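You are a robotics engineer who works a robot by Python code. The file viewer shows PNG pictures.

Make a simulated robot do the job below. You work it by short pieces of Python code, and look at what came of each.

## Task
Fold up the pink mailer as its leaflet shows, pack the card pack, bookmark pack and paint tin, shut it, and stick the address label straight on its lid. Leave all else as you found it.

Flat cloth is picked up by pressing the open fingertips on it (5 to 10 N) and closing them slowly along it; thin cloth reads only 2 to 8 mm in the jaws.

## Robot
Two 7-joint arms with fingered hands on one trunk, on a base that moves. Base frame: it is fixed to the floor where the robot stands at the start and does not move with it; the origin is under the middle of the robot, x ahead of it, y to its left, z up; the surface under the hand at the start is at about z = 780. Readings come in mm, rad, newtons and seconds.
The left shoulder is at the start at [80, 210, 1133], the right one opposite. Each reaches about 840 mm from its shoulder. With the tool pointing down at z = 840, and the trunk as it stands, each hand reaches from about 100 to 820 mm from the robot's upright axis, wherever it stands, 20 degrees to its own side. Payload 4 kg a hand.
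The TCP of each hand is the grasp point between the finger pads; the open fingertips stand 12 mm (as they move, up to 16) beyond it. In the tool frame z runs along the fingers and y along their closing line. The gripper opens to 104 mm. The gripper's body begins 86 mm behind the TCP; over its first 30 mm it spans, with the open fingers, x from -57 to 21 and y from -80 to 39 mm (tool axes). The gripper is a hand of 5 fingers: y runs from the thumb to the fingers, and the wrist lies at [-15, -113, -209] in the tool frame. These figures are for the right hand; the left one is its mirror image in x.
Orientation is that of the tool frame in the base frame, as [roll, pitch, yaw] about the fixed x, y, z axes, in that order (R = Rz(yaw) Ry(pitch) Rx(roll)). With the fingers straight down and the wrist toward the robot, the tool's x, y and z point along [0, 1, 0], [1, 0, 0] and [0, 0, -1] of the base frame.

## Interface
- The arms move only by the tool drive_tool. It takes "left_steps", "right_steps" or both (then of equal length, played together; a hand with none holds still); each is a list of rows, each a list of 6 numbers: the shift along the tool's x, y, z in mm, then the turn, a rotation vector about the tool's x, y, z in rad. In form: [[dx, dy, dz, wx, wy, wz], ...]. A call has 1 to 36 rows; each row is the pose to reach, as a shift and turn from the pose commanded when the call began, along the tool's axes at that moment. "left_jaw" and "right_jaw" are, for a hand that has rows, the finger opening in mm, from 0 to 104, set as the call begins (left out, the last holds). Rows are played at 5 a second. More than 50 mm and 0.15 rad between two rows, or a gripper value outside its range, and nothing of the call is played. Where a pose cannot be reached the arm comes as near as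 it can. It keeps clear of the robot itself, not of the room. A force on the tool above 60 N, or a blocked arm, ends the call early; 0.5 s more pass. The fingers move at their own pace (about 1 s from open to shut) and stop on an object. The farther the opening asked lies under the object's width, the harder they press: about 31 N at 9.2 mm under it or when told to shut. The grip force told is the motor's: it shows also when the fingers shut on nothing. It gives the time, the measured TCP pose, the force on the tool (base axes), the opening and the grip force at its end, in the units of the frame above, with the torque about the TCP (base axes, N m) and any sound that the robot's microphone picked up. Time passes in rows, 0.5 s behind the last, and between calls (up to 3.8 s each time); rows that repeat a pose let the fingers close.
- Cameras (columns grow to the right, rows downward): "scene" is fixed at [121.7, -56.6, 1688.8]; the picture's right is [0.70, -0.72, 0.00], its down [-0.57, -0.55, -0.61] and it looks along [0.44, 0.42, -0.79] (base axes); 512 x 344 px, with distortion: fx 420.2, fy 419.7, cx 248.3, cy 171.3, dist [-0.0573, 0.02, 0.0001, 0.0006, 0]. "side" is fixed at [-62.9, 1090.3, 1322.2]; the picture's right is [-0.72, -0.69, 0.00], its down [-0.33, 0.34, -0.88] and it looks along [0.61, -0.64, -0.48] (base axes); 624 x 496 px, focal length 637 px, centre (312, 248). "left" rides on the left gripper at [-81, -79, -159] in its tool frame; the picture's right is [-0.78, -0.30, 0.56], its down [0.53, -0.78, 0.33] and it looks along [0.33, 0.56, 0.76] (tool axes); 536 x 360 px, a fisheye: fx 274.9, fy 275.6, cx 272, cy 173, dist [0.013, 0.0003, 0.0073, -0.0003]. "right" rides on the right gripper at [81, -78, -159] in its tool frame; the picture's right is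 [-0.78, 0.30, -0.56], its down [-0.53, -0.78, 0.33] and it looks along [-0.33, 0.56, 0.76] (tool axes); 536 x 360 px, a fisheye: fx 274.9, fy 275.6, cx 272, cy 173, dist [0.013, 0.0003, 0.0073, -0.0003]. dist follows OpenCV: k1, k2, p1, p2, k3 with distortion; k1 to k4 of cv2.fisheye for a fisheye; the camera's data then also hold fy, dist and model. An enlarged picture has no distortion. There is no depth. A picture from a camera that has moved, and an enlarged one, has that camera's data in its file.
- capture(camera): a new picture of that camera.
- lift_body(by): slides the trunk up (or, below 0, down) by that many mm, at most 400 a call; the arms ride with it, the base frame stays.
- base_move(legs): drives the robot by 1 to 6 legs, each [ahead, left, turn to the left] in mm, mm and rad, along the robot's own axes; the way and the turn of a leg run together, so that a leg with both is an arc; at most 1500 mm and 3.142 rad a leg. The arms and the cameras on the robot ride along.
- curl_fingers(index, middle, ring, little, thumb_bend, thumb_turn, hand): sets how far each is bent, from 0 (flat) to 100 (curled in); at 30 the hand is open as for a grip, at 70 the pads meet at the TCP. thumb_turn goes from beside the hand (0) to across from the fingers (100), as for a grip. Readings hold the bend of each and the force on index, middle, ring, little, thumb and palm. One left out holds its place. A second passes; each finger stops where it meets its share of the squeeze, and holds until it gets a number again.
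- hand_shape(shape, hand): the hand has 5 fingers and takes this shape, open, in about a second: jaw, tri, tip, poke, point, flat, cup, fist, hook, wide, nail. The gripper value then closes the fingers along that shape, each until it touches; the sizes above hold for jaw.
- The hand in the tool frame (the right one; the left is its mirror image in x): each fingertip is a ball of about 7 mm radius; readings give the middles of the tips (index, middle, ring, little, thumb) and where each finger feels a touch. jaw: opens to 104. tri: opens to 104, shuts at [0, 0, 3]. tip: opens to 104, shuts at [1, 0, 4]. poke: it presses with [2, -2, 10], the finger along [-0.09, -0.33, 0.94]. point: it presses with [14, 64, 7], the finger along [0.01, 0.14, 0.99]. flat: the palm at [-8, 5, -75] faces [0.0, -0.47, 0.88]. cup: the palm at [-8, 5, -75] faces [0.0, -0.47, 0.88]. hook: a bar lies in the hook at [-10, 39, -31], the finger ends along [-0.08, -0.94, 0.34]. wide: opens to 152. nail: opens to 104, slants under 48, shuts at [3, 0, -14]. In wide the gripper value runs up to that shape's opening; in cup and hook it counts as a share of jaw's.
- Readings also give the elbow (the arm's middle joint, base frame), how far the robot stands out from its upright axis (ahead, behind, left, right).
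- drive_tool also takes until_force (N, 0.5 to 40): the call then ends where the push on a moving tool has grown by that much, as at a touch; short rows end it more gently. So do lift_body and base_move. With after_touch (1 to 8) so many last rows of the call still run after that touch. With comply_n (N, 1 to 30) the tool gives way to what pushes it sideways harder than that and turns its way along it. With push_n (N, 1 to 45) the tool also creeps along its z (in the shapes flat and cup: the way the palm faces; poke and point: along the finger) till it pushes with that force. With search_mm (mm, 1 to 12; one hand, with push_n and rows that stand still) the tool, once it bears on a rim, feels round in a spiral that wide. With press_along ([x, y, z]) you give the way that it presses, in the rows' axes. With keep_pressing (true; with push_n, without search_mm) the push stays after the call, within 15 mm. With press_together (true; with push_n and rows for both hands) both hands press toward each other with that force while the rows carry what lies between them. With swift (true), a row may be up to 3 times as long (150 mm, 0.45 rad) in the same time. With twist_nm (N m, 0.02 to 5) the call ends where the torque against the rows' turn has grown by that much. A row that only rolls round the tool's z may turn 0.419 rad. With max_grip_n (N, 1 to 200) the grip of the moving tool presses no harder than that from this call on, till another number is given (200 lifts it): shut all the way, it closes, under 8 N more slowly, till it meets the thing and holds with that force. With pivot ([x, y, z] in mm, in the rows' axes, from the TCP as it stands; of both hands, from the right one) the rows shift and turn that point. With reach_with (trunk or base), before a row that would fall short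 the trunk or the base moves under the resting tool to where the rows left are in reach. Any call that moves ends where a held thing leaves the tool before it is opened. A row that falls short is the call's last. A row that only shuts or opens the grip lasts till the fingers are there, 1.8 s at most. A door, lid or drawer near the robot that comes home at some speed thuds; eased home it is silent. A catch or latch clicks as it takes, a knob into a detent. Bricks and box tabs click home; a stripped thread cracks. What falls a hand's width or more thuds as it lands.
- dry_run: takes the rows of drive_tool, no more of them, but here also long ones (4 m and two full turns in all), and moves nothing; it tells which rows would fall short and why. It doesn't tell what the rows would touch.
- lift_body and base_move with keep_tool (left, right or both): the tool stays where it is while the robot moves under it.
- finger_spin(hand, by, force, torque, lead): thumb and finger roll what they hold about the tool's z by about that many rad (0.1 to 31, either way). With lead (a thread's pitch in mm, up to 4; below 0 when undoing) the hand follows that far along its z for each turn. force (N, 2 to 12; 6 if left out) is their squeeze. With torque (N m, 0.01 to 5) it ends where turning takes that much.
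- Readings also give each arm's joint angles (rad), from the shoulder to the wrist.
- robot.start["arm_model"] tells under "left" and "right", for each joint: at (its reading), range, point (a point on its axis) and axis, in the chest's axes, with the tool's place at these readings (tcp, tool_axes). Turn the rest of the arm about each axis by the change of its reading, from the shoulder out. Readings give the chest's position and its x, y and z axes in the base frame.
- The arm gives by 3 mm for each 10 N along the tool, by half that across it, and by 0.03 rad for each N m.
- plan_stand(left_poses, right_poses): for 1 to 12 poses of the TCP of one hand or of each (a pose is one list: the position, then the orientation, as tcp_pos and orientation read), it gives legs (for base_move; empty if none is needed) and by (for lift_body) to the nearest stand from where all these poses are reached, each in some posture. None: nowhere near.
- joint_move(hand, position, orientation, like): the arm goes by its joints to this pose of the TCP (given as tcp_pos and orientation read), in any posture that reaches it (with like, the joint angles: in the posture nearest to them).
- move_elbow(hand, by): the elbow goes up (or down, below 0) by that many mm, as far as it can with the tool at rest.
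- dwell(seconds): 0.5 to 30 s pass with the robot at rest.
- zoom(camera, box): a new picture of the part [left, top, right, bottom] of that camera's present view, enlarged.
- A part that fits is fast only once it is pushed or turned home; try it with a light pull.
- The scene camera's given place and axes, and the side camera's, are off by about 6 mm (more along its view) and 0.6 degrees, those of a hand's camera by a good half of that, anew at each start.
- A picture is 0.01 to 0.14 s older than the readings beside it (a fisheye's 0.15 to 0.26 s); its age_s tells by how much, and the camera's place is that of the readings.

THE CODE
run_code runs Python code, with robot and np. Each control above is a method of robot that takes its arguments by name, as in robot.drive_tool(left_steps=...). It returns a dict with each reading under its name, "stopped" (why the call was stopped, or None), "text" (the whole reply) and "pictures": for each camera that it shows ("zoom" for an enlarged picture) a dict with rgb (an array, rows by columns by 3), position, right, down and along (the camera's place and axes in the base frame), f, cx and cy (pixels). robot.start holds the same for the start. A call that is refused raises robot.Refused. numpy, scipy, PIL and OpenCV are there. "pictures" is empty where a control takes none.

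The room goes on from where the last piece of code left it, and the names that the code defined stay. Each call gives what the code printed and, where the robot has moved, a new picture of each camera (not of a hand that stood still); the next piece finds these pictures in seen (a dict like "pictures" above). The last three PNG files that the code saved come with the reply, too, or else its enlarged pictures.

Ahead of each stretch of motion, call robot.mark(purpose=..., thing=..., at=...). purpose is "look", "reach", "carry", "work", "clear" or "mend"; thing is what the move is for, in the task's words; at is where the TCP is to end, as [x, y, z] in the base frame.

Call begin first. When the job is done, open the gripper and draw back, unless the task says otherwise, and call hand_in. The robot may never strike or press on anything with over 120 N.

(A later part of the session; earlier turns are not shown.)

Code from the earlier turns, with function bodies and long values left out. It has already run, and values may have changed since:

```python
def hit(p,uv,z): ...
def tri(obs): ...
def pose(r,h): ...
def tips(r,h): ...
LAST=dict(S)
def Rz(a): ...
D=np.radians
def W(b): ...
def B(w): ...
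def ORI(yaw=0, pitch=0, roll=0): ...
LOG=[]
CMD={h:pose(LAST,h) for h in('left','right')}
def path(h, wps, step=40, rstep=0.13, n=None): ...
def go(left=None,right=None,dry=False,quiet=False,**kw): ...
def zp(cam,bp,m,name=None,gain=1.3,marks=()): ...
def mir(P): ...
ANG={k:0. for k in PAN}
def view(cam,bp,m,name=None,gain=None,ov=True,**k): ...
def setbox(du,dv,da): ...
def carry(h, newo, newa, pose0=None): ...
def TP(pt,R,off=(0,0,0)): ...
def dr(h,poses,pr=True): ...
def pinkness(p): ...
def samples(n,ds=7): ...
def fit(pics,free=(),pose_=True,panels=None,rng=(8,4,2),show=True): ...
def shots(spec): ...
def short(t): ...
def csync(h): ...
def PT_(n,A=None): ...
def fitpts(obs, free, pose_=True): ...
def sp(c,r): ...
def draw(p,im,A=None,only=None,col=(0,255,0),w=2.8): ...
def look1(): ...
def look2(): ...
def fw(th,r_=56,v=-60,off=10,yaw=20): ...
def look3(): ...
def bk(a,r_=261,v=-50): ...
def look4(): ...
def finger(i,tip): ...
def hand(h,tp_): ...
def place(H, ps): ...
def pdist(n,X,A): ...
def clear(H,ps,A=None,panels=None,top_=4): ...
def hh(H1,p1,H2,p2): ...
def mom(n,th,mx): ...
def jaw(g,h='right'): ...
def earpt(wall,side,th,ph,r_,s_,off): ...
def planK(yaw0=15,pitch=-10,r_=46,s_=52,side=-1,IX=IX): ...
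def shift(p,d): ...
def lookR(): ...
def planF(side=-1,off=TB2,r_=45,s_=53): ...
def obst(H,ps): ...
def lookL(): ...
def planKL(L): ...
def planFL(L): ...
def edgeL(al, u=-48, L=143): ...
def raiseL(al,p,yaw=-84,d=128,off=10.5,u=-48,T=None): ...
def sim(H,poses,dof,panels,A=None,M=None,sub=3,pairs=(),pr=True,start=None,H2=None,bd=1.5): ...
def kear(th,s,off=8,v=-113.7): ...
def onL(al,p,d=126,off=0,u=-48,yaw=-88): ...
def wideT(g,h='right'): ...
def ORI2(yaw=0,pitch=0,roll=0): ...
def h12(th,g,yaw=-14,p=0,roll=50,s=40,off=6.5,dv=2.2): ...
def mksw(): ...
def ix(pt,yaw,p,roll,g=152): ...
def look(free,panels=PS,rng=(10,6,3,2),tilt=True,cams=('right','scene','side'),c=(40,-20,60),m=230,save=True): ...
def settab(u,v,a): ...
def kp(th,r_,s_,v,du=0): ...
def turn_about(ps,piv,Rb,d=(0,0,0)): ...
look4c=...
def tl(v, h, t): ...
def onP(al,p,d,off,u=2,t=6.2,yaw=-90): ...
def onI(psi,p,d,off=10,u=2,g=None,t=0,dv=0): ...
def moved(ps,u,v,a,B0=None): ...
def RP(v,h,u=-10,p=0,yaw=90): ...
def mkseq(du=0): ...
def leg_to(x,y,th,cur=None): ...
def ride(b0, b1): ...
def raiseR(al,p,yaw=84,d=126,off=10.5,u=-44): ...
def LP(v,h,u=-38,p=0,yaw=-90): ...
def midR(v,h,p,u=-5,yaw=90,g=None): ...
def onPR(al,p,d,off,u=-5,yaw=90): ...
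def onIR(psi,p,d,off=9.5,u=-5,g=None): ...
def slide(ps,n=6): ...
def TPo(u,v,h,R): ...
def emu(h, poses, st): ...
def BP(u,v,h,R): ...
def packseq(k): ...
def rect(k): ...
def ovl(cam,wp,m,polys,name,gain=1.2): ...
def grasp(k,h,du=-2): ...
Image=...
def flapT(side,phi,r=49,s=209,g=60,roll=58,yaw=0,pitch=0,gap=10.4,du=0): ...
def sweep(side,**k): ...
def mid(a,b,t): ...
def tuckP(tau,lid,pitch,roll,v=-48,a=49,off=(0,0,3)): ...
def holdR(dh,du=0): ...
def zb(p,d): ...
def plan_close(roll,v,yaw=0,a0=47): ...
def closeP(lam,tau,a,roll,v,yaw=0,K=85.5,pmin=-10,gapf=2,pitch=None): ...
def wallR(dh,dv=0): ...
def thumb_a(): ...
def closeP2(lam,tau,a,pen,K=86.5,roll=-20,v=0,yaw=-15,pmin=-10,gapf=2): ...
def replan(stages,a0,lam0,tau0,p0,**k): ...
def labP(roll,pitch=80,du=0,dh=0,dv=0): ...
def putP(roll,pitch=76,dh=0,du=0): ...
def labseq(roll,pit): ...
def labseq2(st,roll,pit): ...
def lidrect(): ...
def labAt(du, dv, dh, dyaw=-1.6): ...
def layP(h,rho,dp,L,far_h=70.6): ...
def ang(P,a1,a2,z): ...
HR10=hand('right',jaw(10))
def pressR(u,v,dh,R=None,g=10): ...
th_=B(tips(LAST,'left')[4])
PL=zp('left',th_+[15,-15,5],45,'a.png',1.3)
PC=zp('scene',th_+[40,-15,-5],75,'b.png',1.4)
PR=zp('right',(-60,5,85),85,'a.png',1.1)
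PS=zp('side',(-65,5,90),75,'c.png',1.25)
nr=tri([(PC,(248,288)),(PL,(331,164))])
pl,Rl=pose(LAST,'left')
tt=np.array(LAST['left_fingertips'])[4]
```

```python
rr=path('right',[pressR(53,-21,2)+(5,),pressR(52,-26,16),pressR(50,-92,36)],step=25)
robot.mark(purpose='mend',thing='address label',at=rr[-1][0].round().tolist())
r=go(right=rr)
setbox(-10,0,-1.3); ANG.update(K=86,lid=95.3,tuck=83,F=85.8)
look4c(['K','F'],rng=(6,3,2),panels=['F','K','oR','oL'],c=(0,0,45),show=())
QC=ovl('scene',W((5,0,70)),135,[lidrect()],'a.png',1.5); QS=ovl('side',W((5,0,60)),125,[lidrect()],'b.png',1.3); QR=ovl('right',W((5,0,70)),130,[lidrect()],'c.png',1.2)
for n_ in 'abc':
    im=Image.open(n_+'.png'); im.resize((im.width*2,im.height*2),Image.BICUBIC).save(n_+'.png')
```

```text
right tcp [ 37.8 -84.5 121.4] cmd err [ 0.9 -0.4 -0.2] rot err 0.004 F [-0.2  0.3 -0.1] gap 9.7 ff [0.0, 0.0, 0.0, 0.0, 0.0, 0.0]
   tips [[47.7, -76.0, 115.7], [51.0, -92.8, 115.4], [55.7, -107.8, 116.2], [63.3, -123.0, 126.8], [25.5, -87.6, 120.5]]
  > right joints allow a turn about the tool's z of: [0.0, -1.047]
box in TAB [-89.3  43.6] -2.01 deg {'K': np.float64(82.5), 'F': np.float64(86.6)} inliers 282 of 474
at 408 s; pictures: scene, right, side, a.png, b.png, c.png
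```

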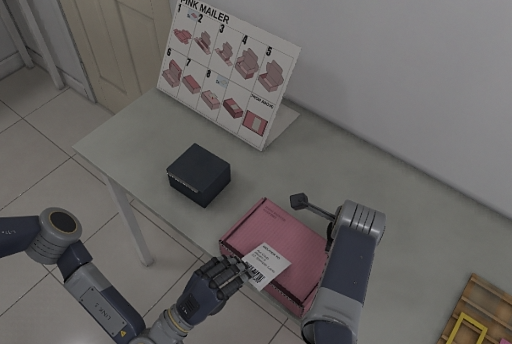

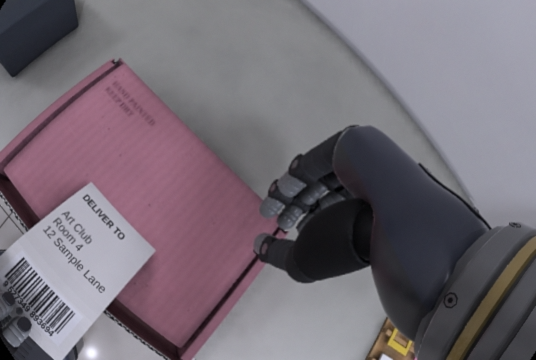

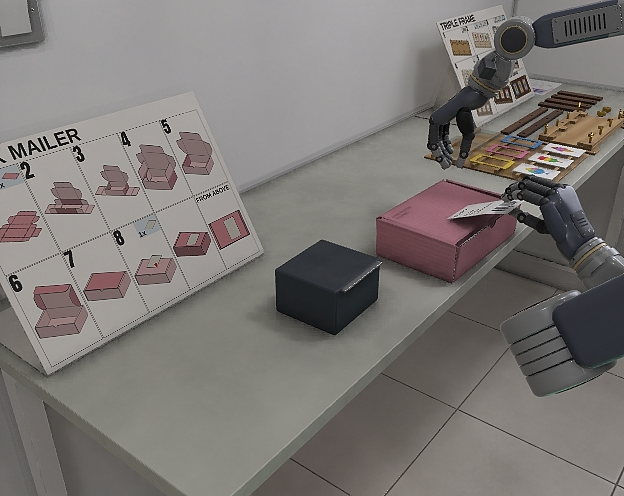

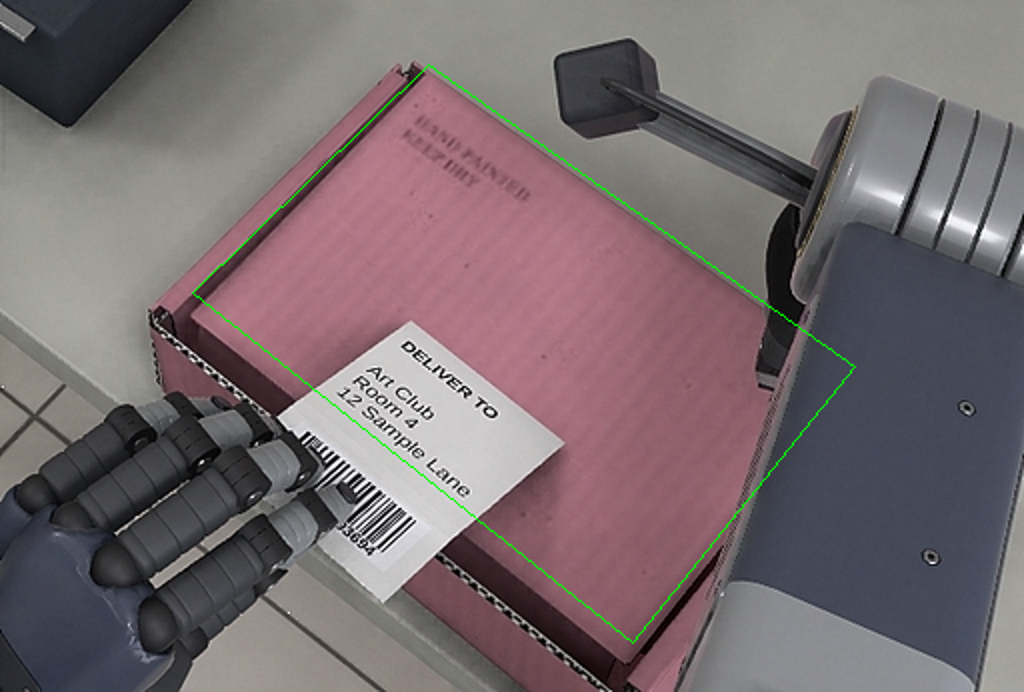

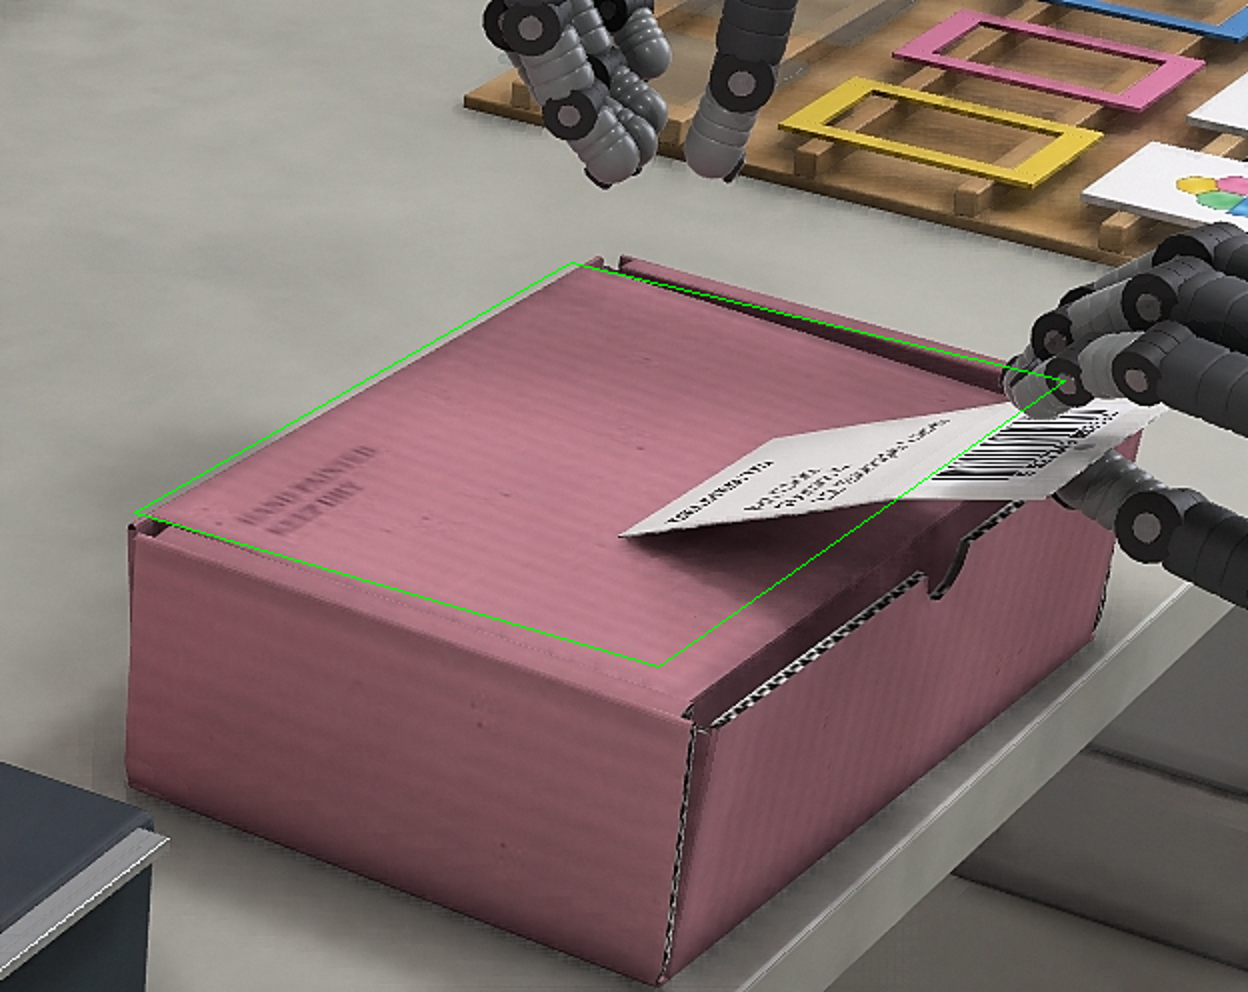

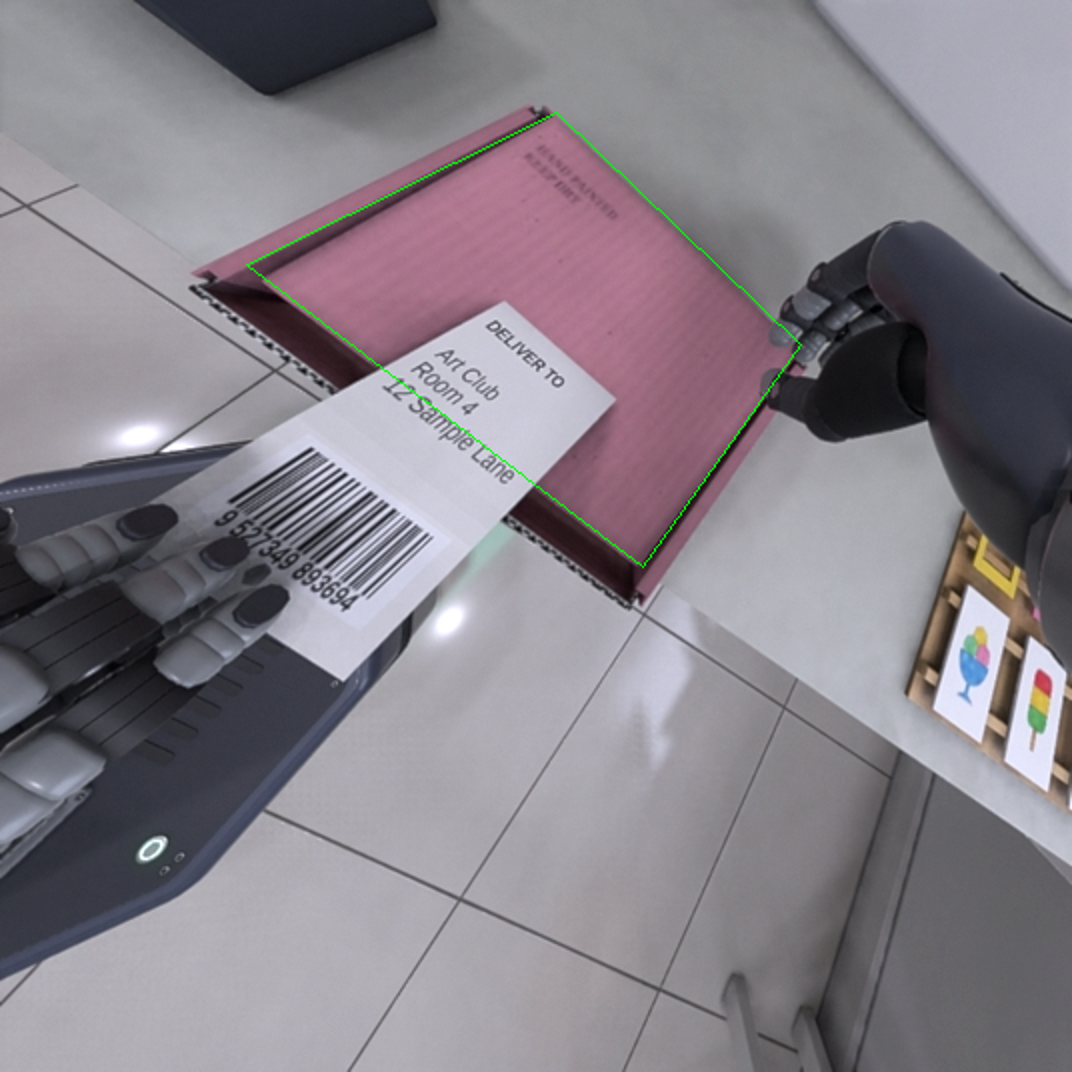

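```python
ANG.update(K=86,lid=95.3)
h2=lambda P,uv,z:B(hit(P,np.array(uv)/2-.25,778.3+z)).round(1)
t2=lambda *o:tri([(P,np.array(uv)/2-.25) for P,uv in o])
print('scene back',h2(QC,(425,72),70.5),h2(QC,(755,304),70.5),'front',h2(QC,(192,317),67.5),h2(QC,(626,662),67.5))
print('side back',h2(QS,(165,513),70.5),h2(QS,(580,267),70.5),'front',h2(QS,(692,703),67.5))
print('right back',h2(QR,(553,119),70.5),h2(QR,(775,326),70.5),'front',h2(QR,(279,292),67.5),h2(QR,(632,565),67.5))
fl=t2((QC,(410,320)),(QS,(618,537)),(QR,(504,301))); fr=t2((QC,(566,444)),(QS,(776,439)),(QR,(616,400))); nr=t2((QC,(385,603)),(QS,(1165,411)),(QR,(342,681)))
for n_,x in(('farL',fl),('farR',fr),('nearR',nr)): print(n_,B(x[0]).round(1),x[1])
a_,b_,c_=B(fl[0]),B(fr[0]),B(nr[0]); print('far edge yaw',np.degrees(np.arctan2(b_[0]-a_[0],a_[1]-b_[1])),'right edge yaw',np.degrees(np.arctan2(b_[1]-c_[1],b_[0]-c_[0])))
print('thumb',B(tips(LAST,'left')[4]).round(1),'cmd',B(CMD['left'][0]).round(1))
```

```text
scene back [ 79.8 105.3  70.5] [ 80.4 -60.9  70.5] front [-66.8 102.8  67.5] [ -66.2 -106.9   67.5]
side back [ 77.9 100.6  70.5] [  80.5 -105.1   70.5] front [-68.7 101.   67.5]
right back [ 78.9 103.6  70.5] [ 81.3 -82.7  70.5] front [-64.7  96.   67.5] [ -66.  -103.    67.5]
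farL [-12.5  37.   68.6] [0.2, 0.4, 0.3]
farR [-14.3 -40.1  68.5] [0.3, 0.5, 0.5]
nearR [-118.3  -36.6  108.6] [0.9, 3.3, 3.0]
far edge yaw -1.3335182574065187 right edge yaw -1.9468715903520857
thumb [-114.7    7.4  104.5] cmd [-115.     3.5  120. ]
at 408 s; pictures: none, as the robot has not moved
```

```python
setbox(0,-1.2,0.3)
TGT=np.array([W(x) for x in[(64,17,70.6),(64,-59,70.6),(-51,-59,68),(-51,17,68)]])
cL=CMD['left']; farm=(fl[0]+fr[0])/2; f0=B(farm); print(f0.round(1))
def mv(fu,fv,dh,dy,du=0): return turn_about(cL,farm,Rz(D(dy)),np.array([fu-f0[0]+du,fv-f0[1],dh]))
ll=path('left',[mv(0,-7,3,0.6),mv(50,-21,3,1.9),mv(62,-21,1,1.9),mv(64,-21,-6,1.9,-2.3),mv(64,-21,-12,1.9,-4.2)],step=14)
HL10=hand('left',LAST['left_fingertips']); print([clear(HL10,p,panels=['F','lid'],top_=1)[0] for p in ll[-3:]],hh(HL10,ll[-1],HR10,CMD['right']))
if dr('left',ll).startswith('every'):
    robot.mark(purpose='mend',thing='address label',at=ll[-1][0].round().tolist())
    r=go(left=ll)
    PR=ovl('right',W((20,-21,76)),75,[TGT],'a.png',1.1); PS=ovl('side',W((15,-21,78)),65,[TGT],'b.png',1.2); PC=ovl('scene',W((10,-21,78)),80,[TGT],'c.png',1.4)
    for n_ in 'ab':
        im=Image.open(n_+'.png'); im.resize((im.width*2,im.height*2),Image.BICUBIC).save(n_+'.png')
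```

```text
[-13.4  -0.3  68.5]
[(19.8, 'F', 'th2'), (12.8, 'F', 'th2'), (6.9, 'F', 'th2')] (76.9, 'idx3', 'th3')
every row is in reach
left tcp [-42.6 -18.  108.1] cmd err [-0.6  0.8  0.1] rot err 0.008 F [-0.  -0.1  0.5] gap 12.7 ff [0.0, 0.0, 0.1, 0.0, 0.9, 0.0]
   tips [[-37.2, -26.5, 119.4], [-34.4, -9.4, 119.1], [-35.7, 7.1, 122.4], [-44.2, 22.6, 128.8], [-42.8, -16.2, 94.2]]
  > left joints allow a turn about the tool's z of: [2.618, -1.222]
at 411 s; pictures: scene, left, side, c.png, a.png, b.png
```

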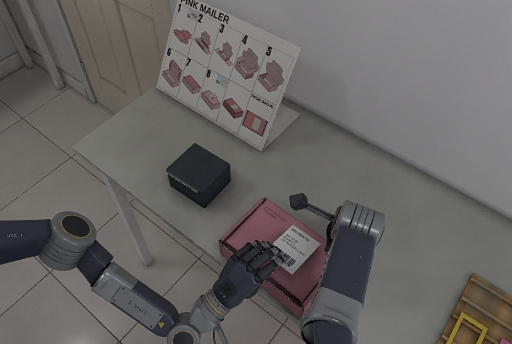

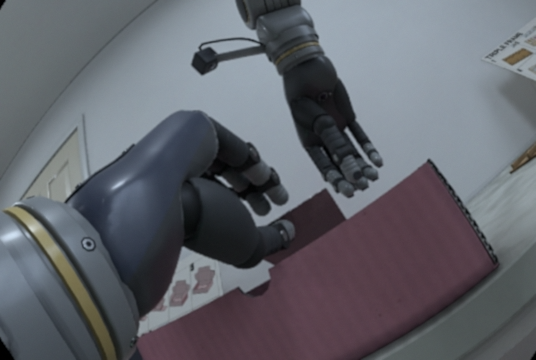

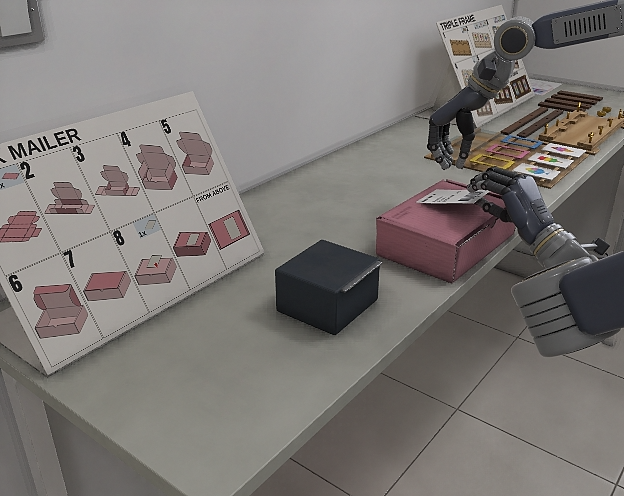

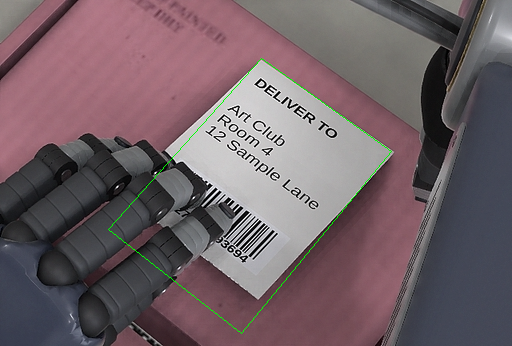

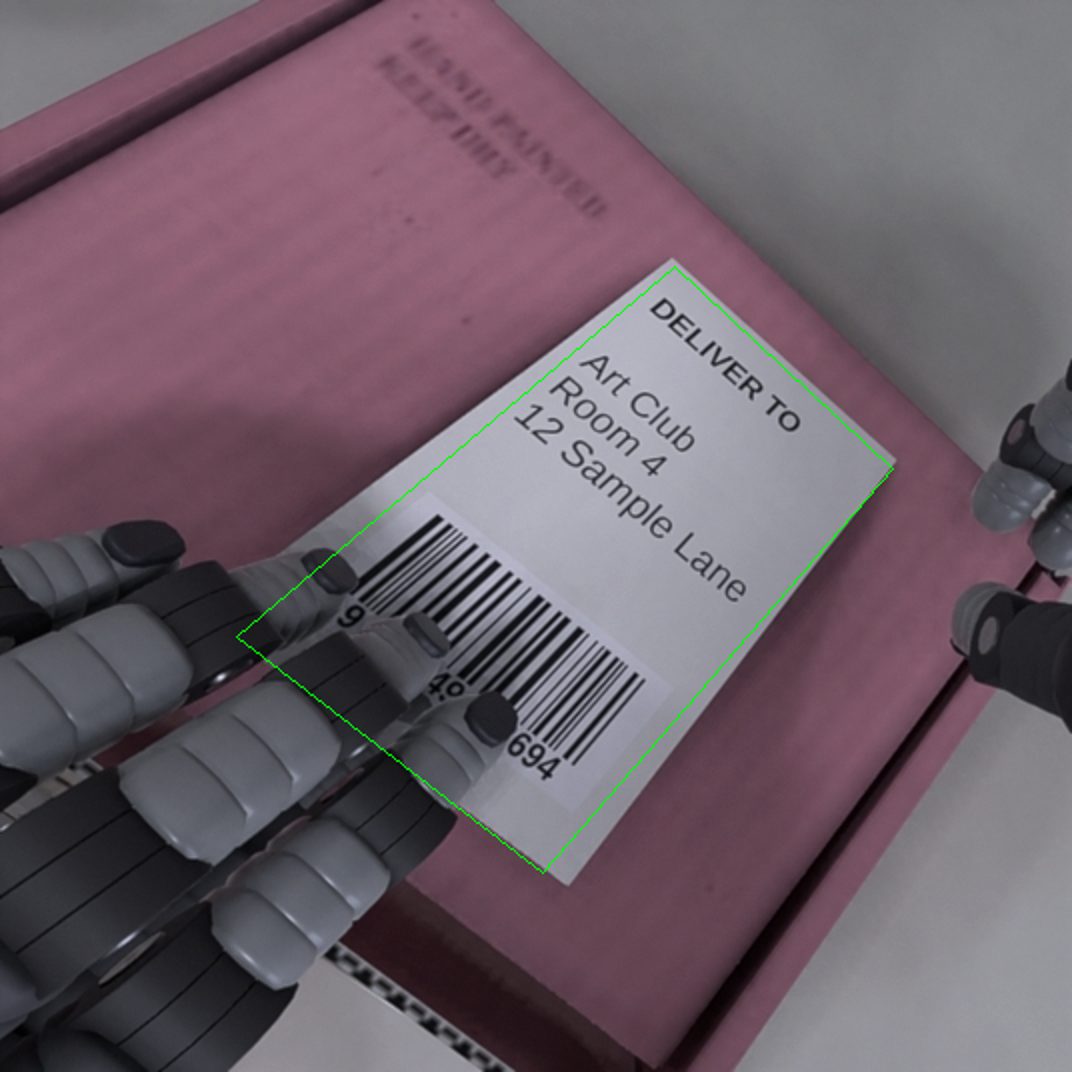

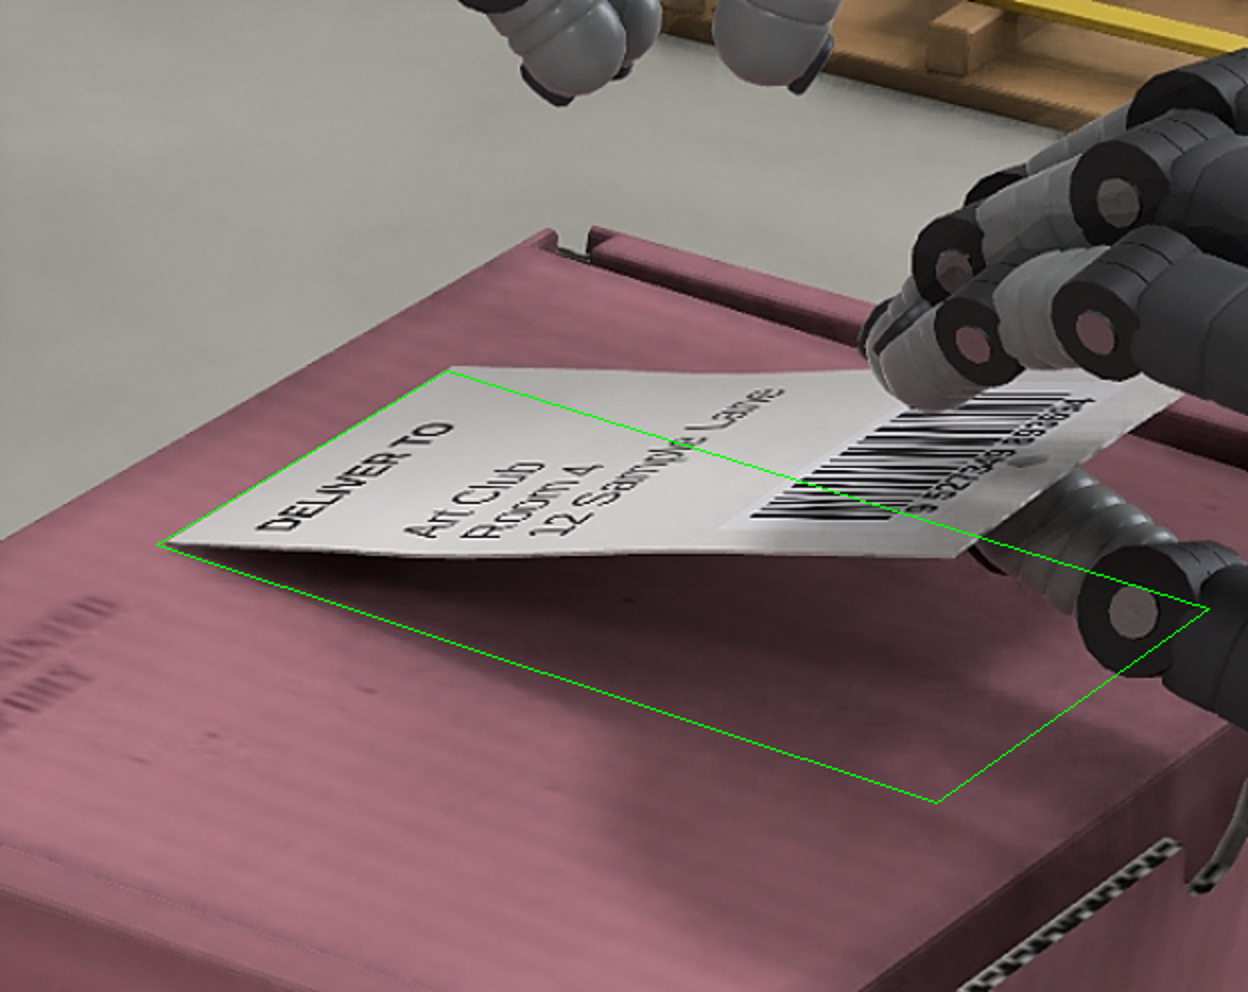

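```python
cL=CMD['left']
rr=path('right',[pressR(47,-55,32),pressR(45,-22,19),pressR(45,-21,9)+(10,),pressR(45,-21,3)+(6,),pressR(45,-21,-6)+(3,)],step=25)
rr+= [rr[-1]]*3; n=len(rr)
ll=[cL]*(n-8)+[shift(cL,(1,0,-.5)),shift(cL,(2.2,0,-1)),shift(cL,(3,0,-1.5))]+[shift(cL,(3,0,-1.5))]*5
if go(left=ll,right=rr,dry=True)['text'].startswith('every'):
    robot.mark(purpose='work',thing='address label',at=rr[-1][0].round().tolist())
    r=go(left=ll,right=rr); print(LAST['left_touch'],LAST['left_fingertips'][4])
    PR=ovl('right',W((10,-21,76)),70,[TGT],'a.png',1.1); PS=ovl('side',W((10,-21,78)),65,[],'b.png',1.2)
    for n_ in 'b':
        im=Image.open(n_+'.png'); im.resize((im.width*2,im.height*2),Image.BICUBIC).save(n_+'.png')
```

```text
13 rows: every row is in reach
left fingertips at the last pose, as now bent (base frame): [[438.0, 152.0, 895.0], [439.0, 169.0, 897.0], [437.0, 185.0, 899.0], [428.0, 201.0, 906.0], [432.0, 161.0, 871.0]]
right fingertips at the last pose, as now bent (base frame): [[512.0, 179.0, 852.0], [516.0, 163.0, 851.0], [522.0, 148.0, 853.0], [531.0, 134.0, 863.0], [490.0, 166.0, 857.0]]
left tcp [-40.7 -18.5 107.7] cmd err [-1.7  0.3  1.2] rot err 0.006 F [0.3 0.3 0. ] gap 9.7 ff [0.1, 0.0, 0.1, 0.0, 0.9, 0.0]
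   tips [[-35.3, -27.0, 119.0], [-32.4, -9.8, 118.7], [-33.8, 6.6, 122.0], [-42.3, 22.1, 128.4], [-40.3, -17.5, 93.0]]
right tcp [ 33.2 -12.1  84.8] cmd err [1.3 1.  5.4] rot err 0.009 F [1.1 1.  9.1] gap 9.4 ff [6.4, 3.2, 0.1, 0.0, 0.0, 0.0]
   tips [[41.0, -3.2, 80.1], [45.0, -20.6, 79.0], [51.3, -35.2, 79.7], [59.0, -50.3, 90.3], [20.9, -15.4, 83.9]]
  > left joints allow a turn about the tool's z of: [5.061, -1.047]
  > right joints allow a turn about the tool's z of: [1.92, -1.222]
[None, None, None, None, [1.2, -8.1, 5.9]] [-0.3, -14.4, 3.1]
at 414 s; pictures: scene, right, side, a.png, b.png
```

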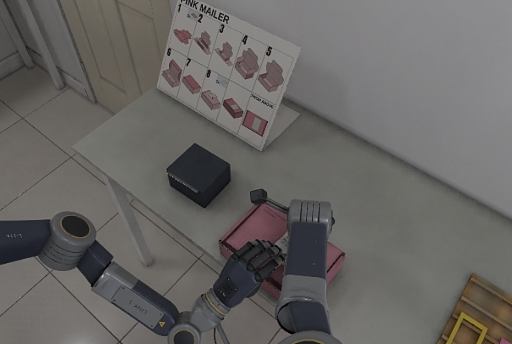

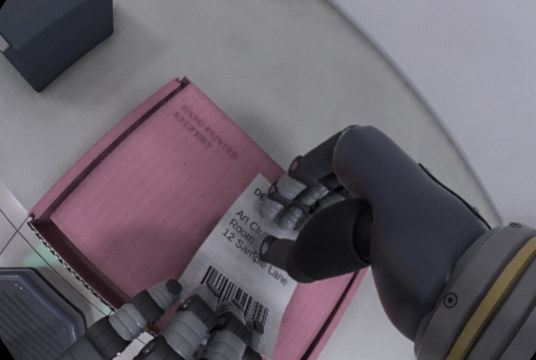

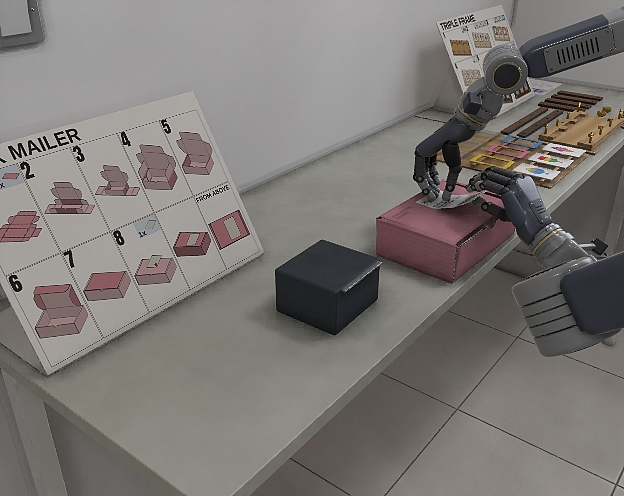

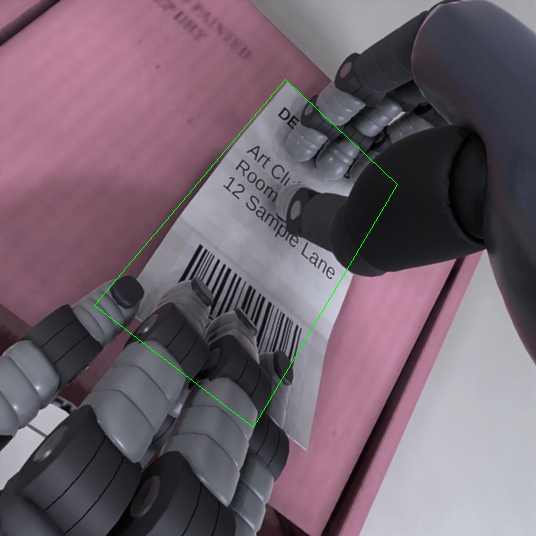

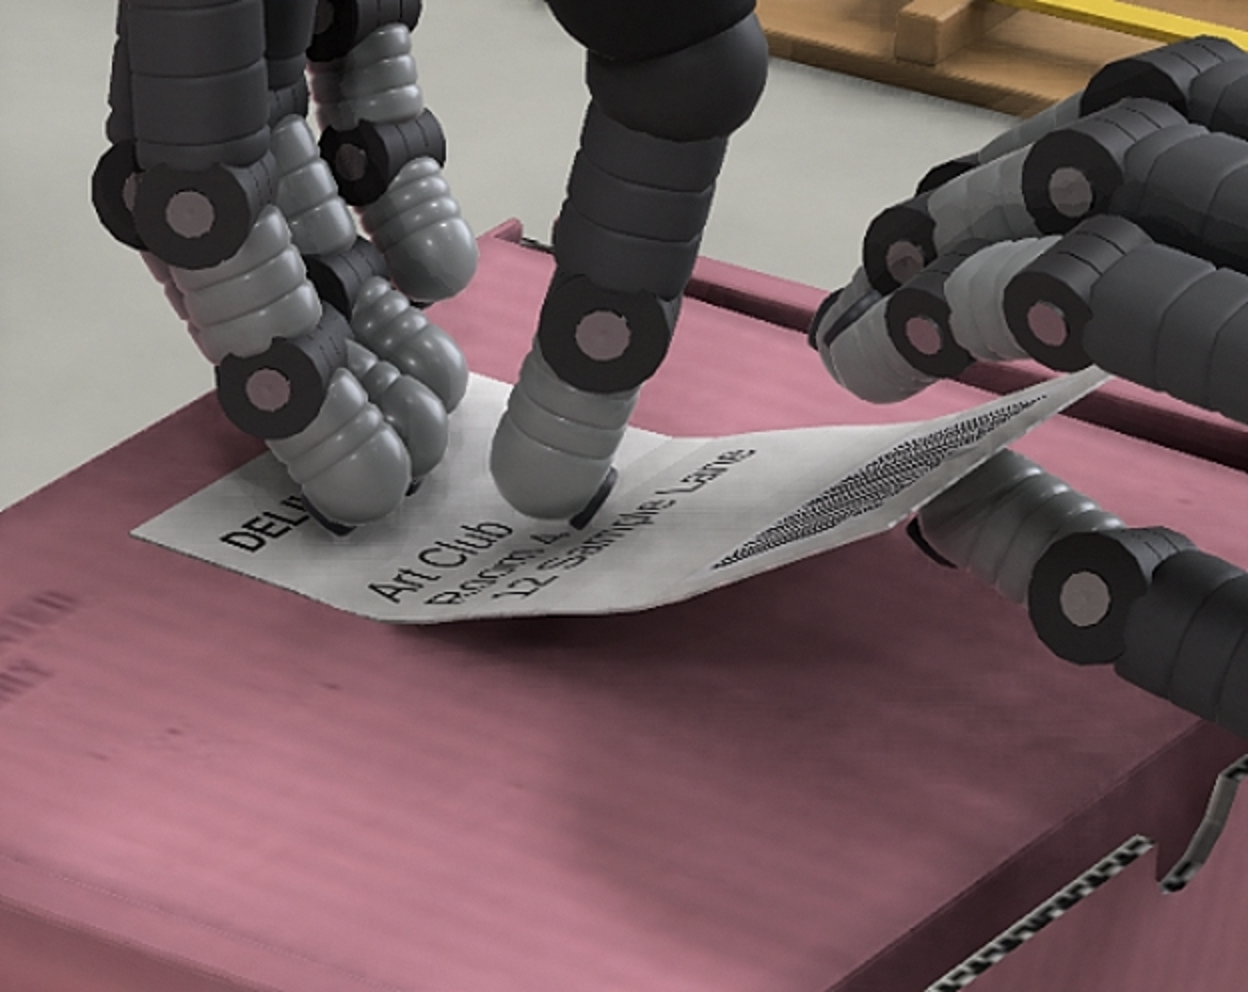

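```python
cL=CMD['left']
ll=[shift(cL,(-1.6*i,0,0)) for i in range(1,11)]
robot.mark(purpose='clear',thing='address label',at=ll[-1][0].round().tolist())
r=go(left=ll,until_force=3.5); print(LAST['left_touch'],LAST['left_fingertips'][4],'right F',LAST['right_contact_force'])
PR=ovl('right',W((5,-21,76)),70,[TGT],'a.png',1.1); PS=ovl('side',W((5,-21,78)),65,[],'b.png',1.2)
for n_ in 'b':
    im=Image.open(n_+'.png'); im.resize((im.width*2,im.height*2),Image.BICUBIC).save(n_+'.png')
```

```text
STOPPED: stopped in row 6 (left hand): the force on the tool changed by as much as was asked; the commanded pose now lies on the row's line, as far along as the tool got
left tcp [-45.4 -19.2 107.4] cmd err [ 9.6 -0.5  0.9] rot err 0.005 F [0.7 0.5 0.7] gap 8.5 ff [0.0, 0.0, 0.0, 0.0, 0.3, 0.0]
   tips [[-40.1, -27.7, 118.7], [-37.2, -10.6, 118.4], [-38.5, 5.9, 121.7], [-47.0, 21.4, 128.0], [-45.0, -18.3, 94.0]]
  > left joints allow a turn about the tool's z of: [2.618, -1.047]
  > stopped in row 6 (left hand): the force on the tool changed by as much as was asked; the commanded pose now lies on the row's line, as far along as the tool got
[None, None, None, None, [1.0, -6.7, 5.3]] [-0.2, -13.1, 2.9] right F [-1.4, -0.4, 4.9]
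at 416 s; pictures: scene, left, side, a.png, b.png
```

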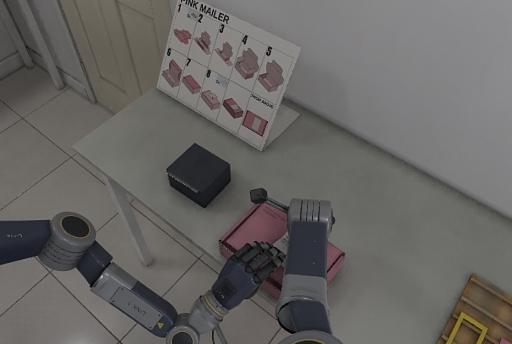

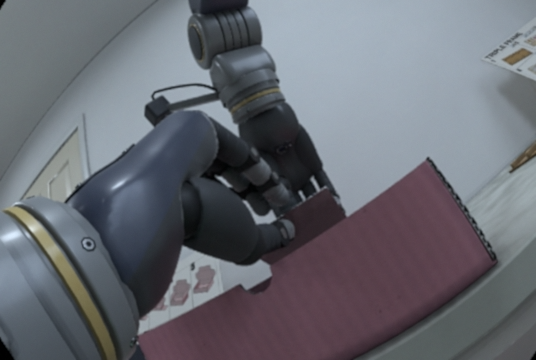

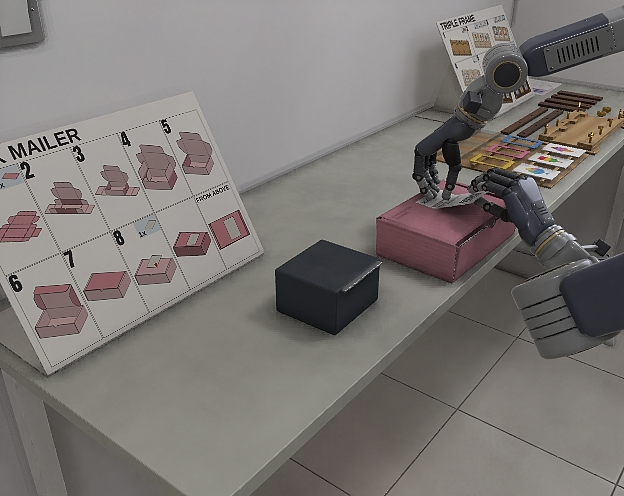

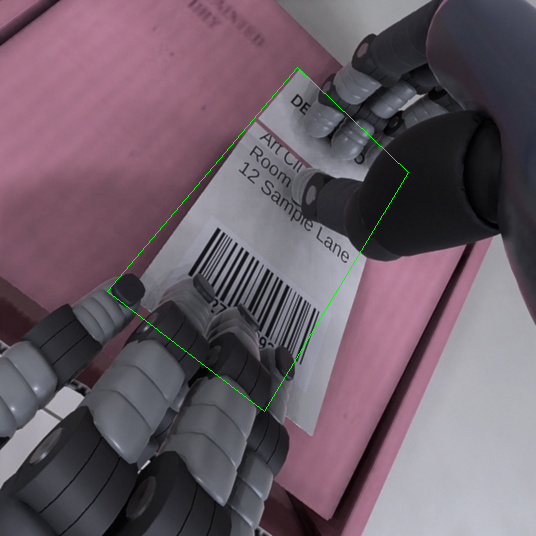

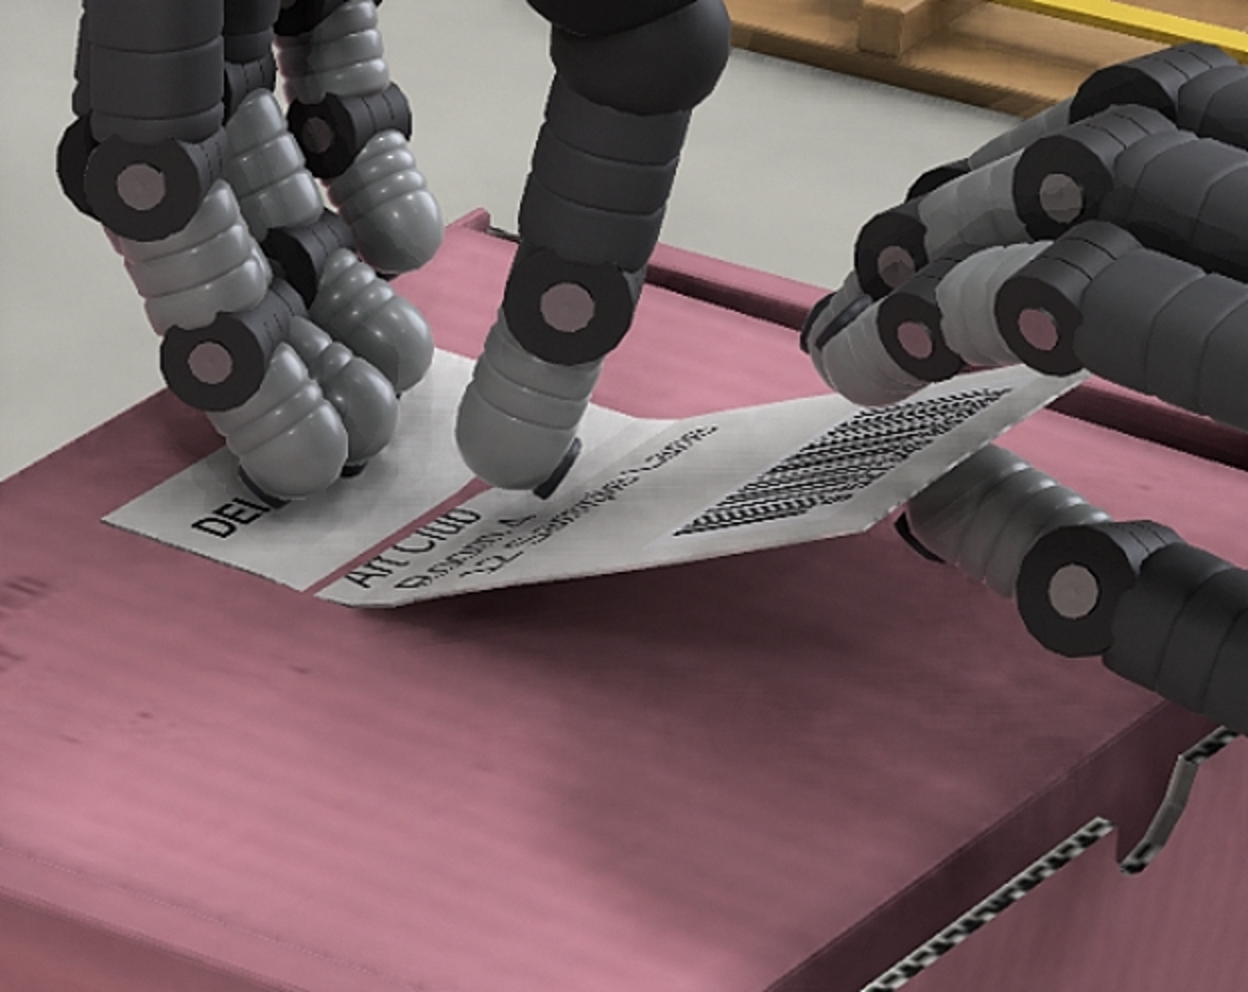

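```python
csync('left'); csync('right')
HLp=hand('left',LAST['left_fingertips'])
Rq=ORI(35,-22,8)
for R_,g in((ORI(12,-10,5),10),(ORI(12,-25,5),0),(ORI(50,-10,5),0),(ORI(70,0,5),10),(ORI(60,10,0),10)):
    H_=hand('right',jaw(g)); p_=pressR(8,-21,0,R_,g); print(hh(HLp,shift(CMD['left'],(6,0,-5)),H_,p_),B(p_[0]+jaw(g)@p_[1].T).round().tolist(),short(dr('right',[p_],False))[:40])
```

```text
left cmd - measured [ 1.1  0.8 -0.6] [-0.24  0.08 -0.15]
right cmd - measured [-0.1 -0.1 -3.1] [ 0.03 -0.03  0.07]
(-5.7, 'mid3', 'th2') [[5.0, -4.0, 79.0], [8.0, -21.0, 78.0], [13.0, -37.0, 80.0], [19.0, -53.0, 90.0], [-18.0, -16.0, 84.0]] ok
(10.5, 'mid3', 'th2') [[5.0, -4.0, 79.0], [8.0, -21.0, 78.0], [14.0, -37.0, 79.0], [23.0, -52.0, 88.0], [-7.0, -14.0, 86.0]] ok
(6.1, 'idx3', 'th2') [[-5.0, -10.0, 79.0], [8.0, -21.0, 78.0], [22.0, -31.0, 80.0], [37.0, -39.0, 90.0], [-10.0, -25.0, 82.0]] ok
(13.9, 'mid3', 'idx2') [[-8.0, -15.0, 79.0], [8.0, -21.0, 78.0], [24.0, -26.0, 80.0], [40.0, -31.0, 91.0], [-11.0, -41.0, 80.0]] ok
(9.3, 'idx3', 'th2') [[-7.0, -13.0, 78.0], [8.0, -21.0, 78.0], [22.0, -29.0, 81.0], [35.0, -38.0, 94.0], [-14.0, -37.0, 74.0]] ok
at 416 s; pictures: scene, side
```

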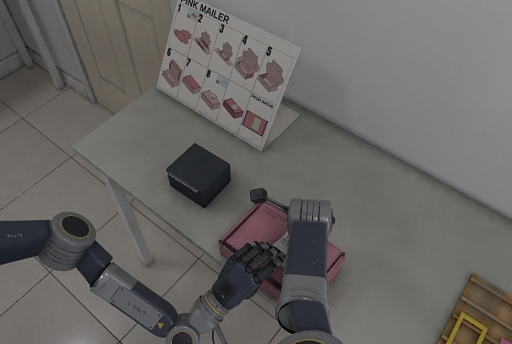

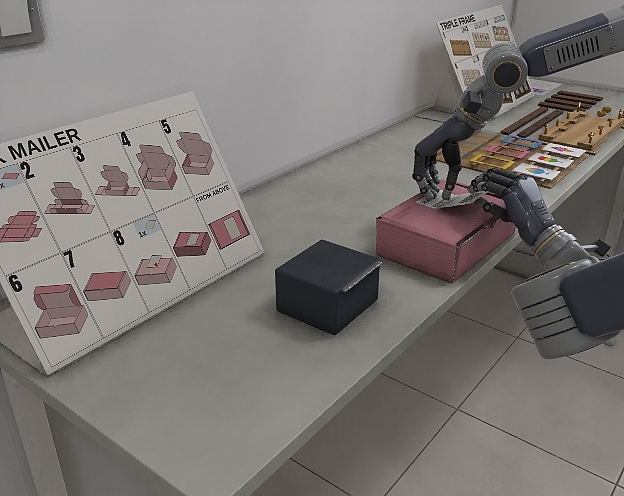

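```python
R70=ORI(68,0,5)
rr=path('right',[pressR(45,-21,5),pressR(42,-22,16,ORI(25,-8,5)),pressR(22,-23,24,R70)],step=20)
print(min(hh(HLp,CMD['left'],HR10,p) for p in rr))
if dr('right',rr).startswith('every'):
    robot.mark(purpose='work',thing='address label',at=pressR(14,-21,0,R70)[0].round().tolist())
    r=go(right=rr); print('left F',LAST['left_contact_force'],LAST['left_finger forces'])
    PR=ovl('right',W((5,-21,76)),70,[TGT],'a.png',1.1); PS=ovl('side',W((5,-21,78)),65,[],'b.png',1.2)
    for n_ in 'b':
        im=Image.open(n_+'.png'); im.resize((im.width*2,im.height*2),Image.BICUBIC).save(n_+'.png')
```

```text
(28.0, 'idx3', 'th3')
every row is in reach
right tcp [  6.9 -29.3 106.4] cmd err [-0.7  0.8 -0.5] rot err 0.008 F [-0.4 -1.3  0.1] gap 10.2 ff [0.0, 0.0, 0.0, 0.0, 0.0, 0.1]
   tips [[5.4, -15.7, 103.2], [21.2, -21.4, 101.4], [36.5, -27.3, 103.7], [52.5, -31.4, 115.0], [2.6, -40.9, 103.3]]
  > right joints allow a turn about the tool's z of: [0.698, -0.698]
left F [-0.5, -0.3, 0.0] [0.1, 0.0, 0.0, 0.1, 0.1, 0.1]
at 418 s; pictures: scene, right, side, a.png, b.png
```

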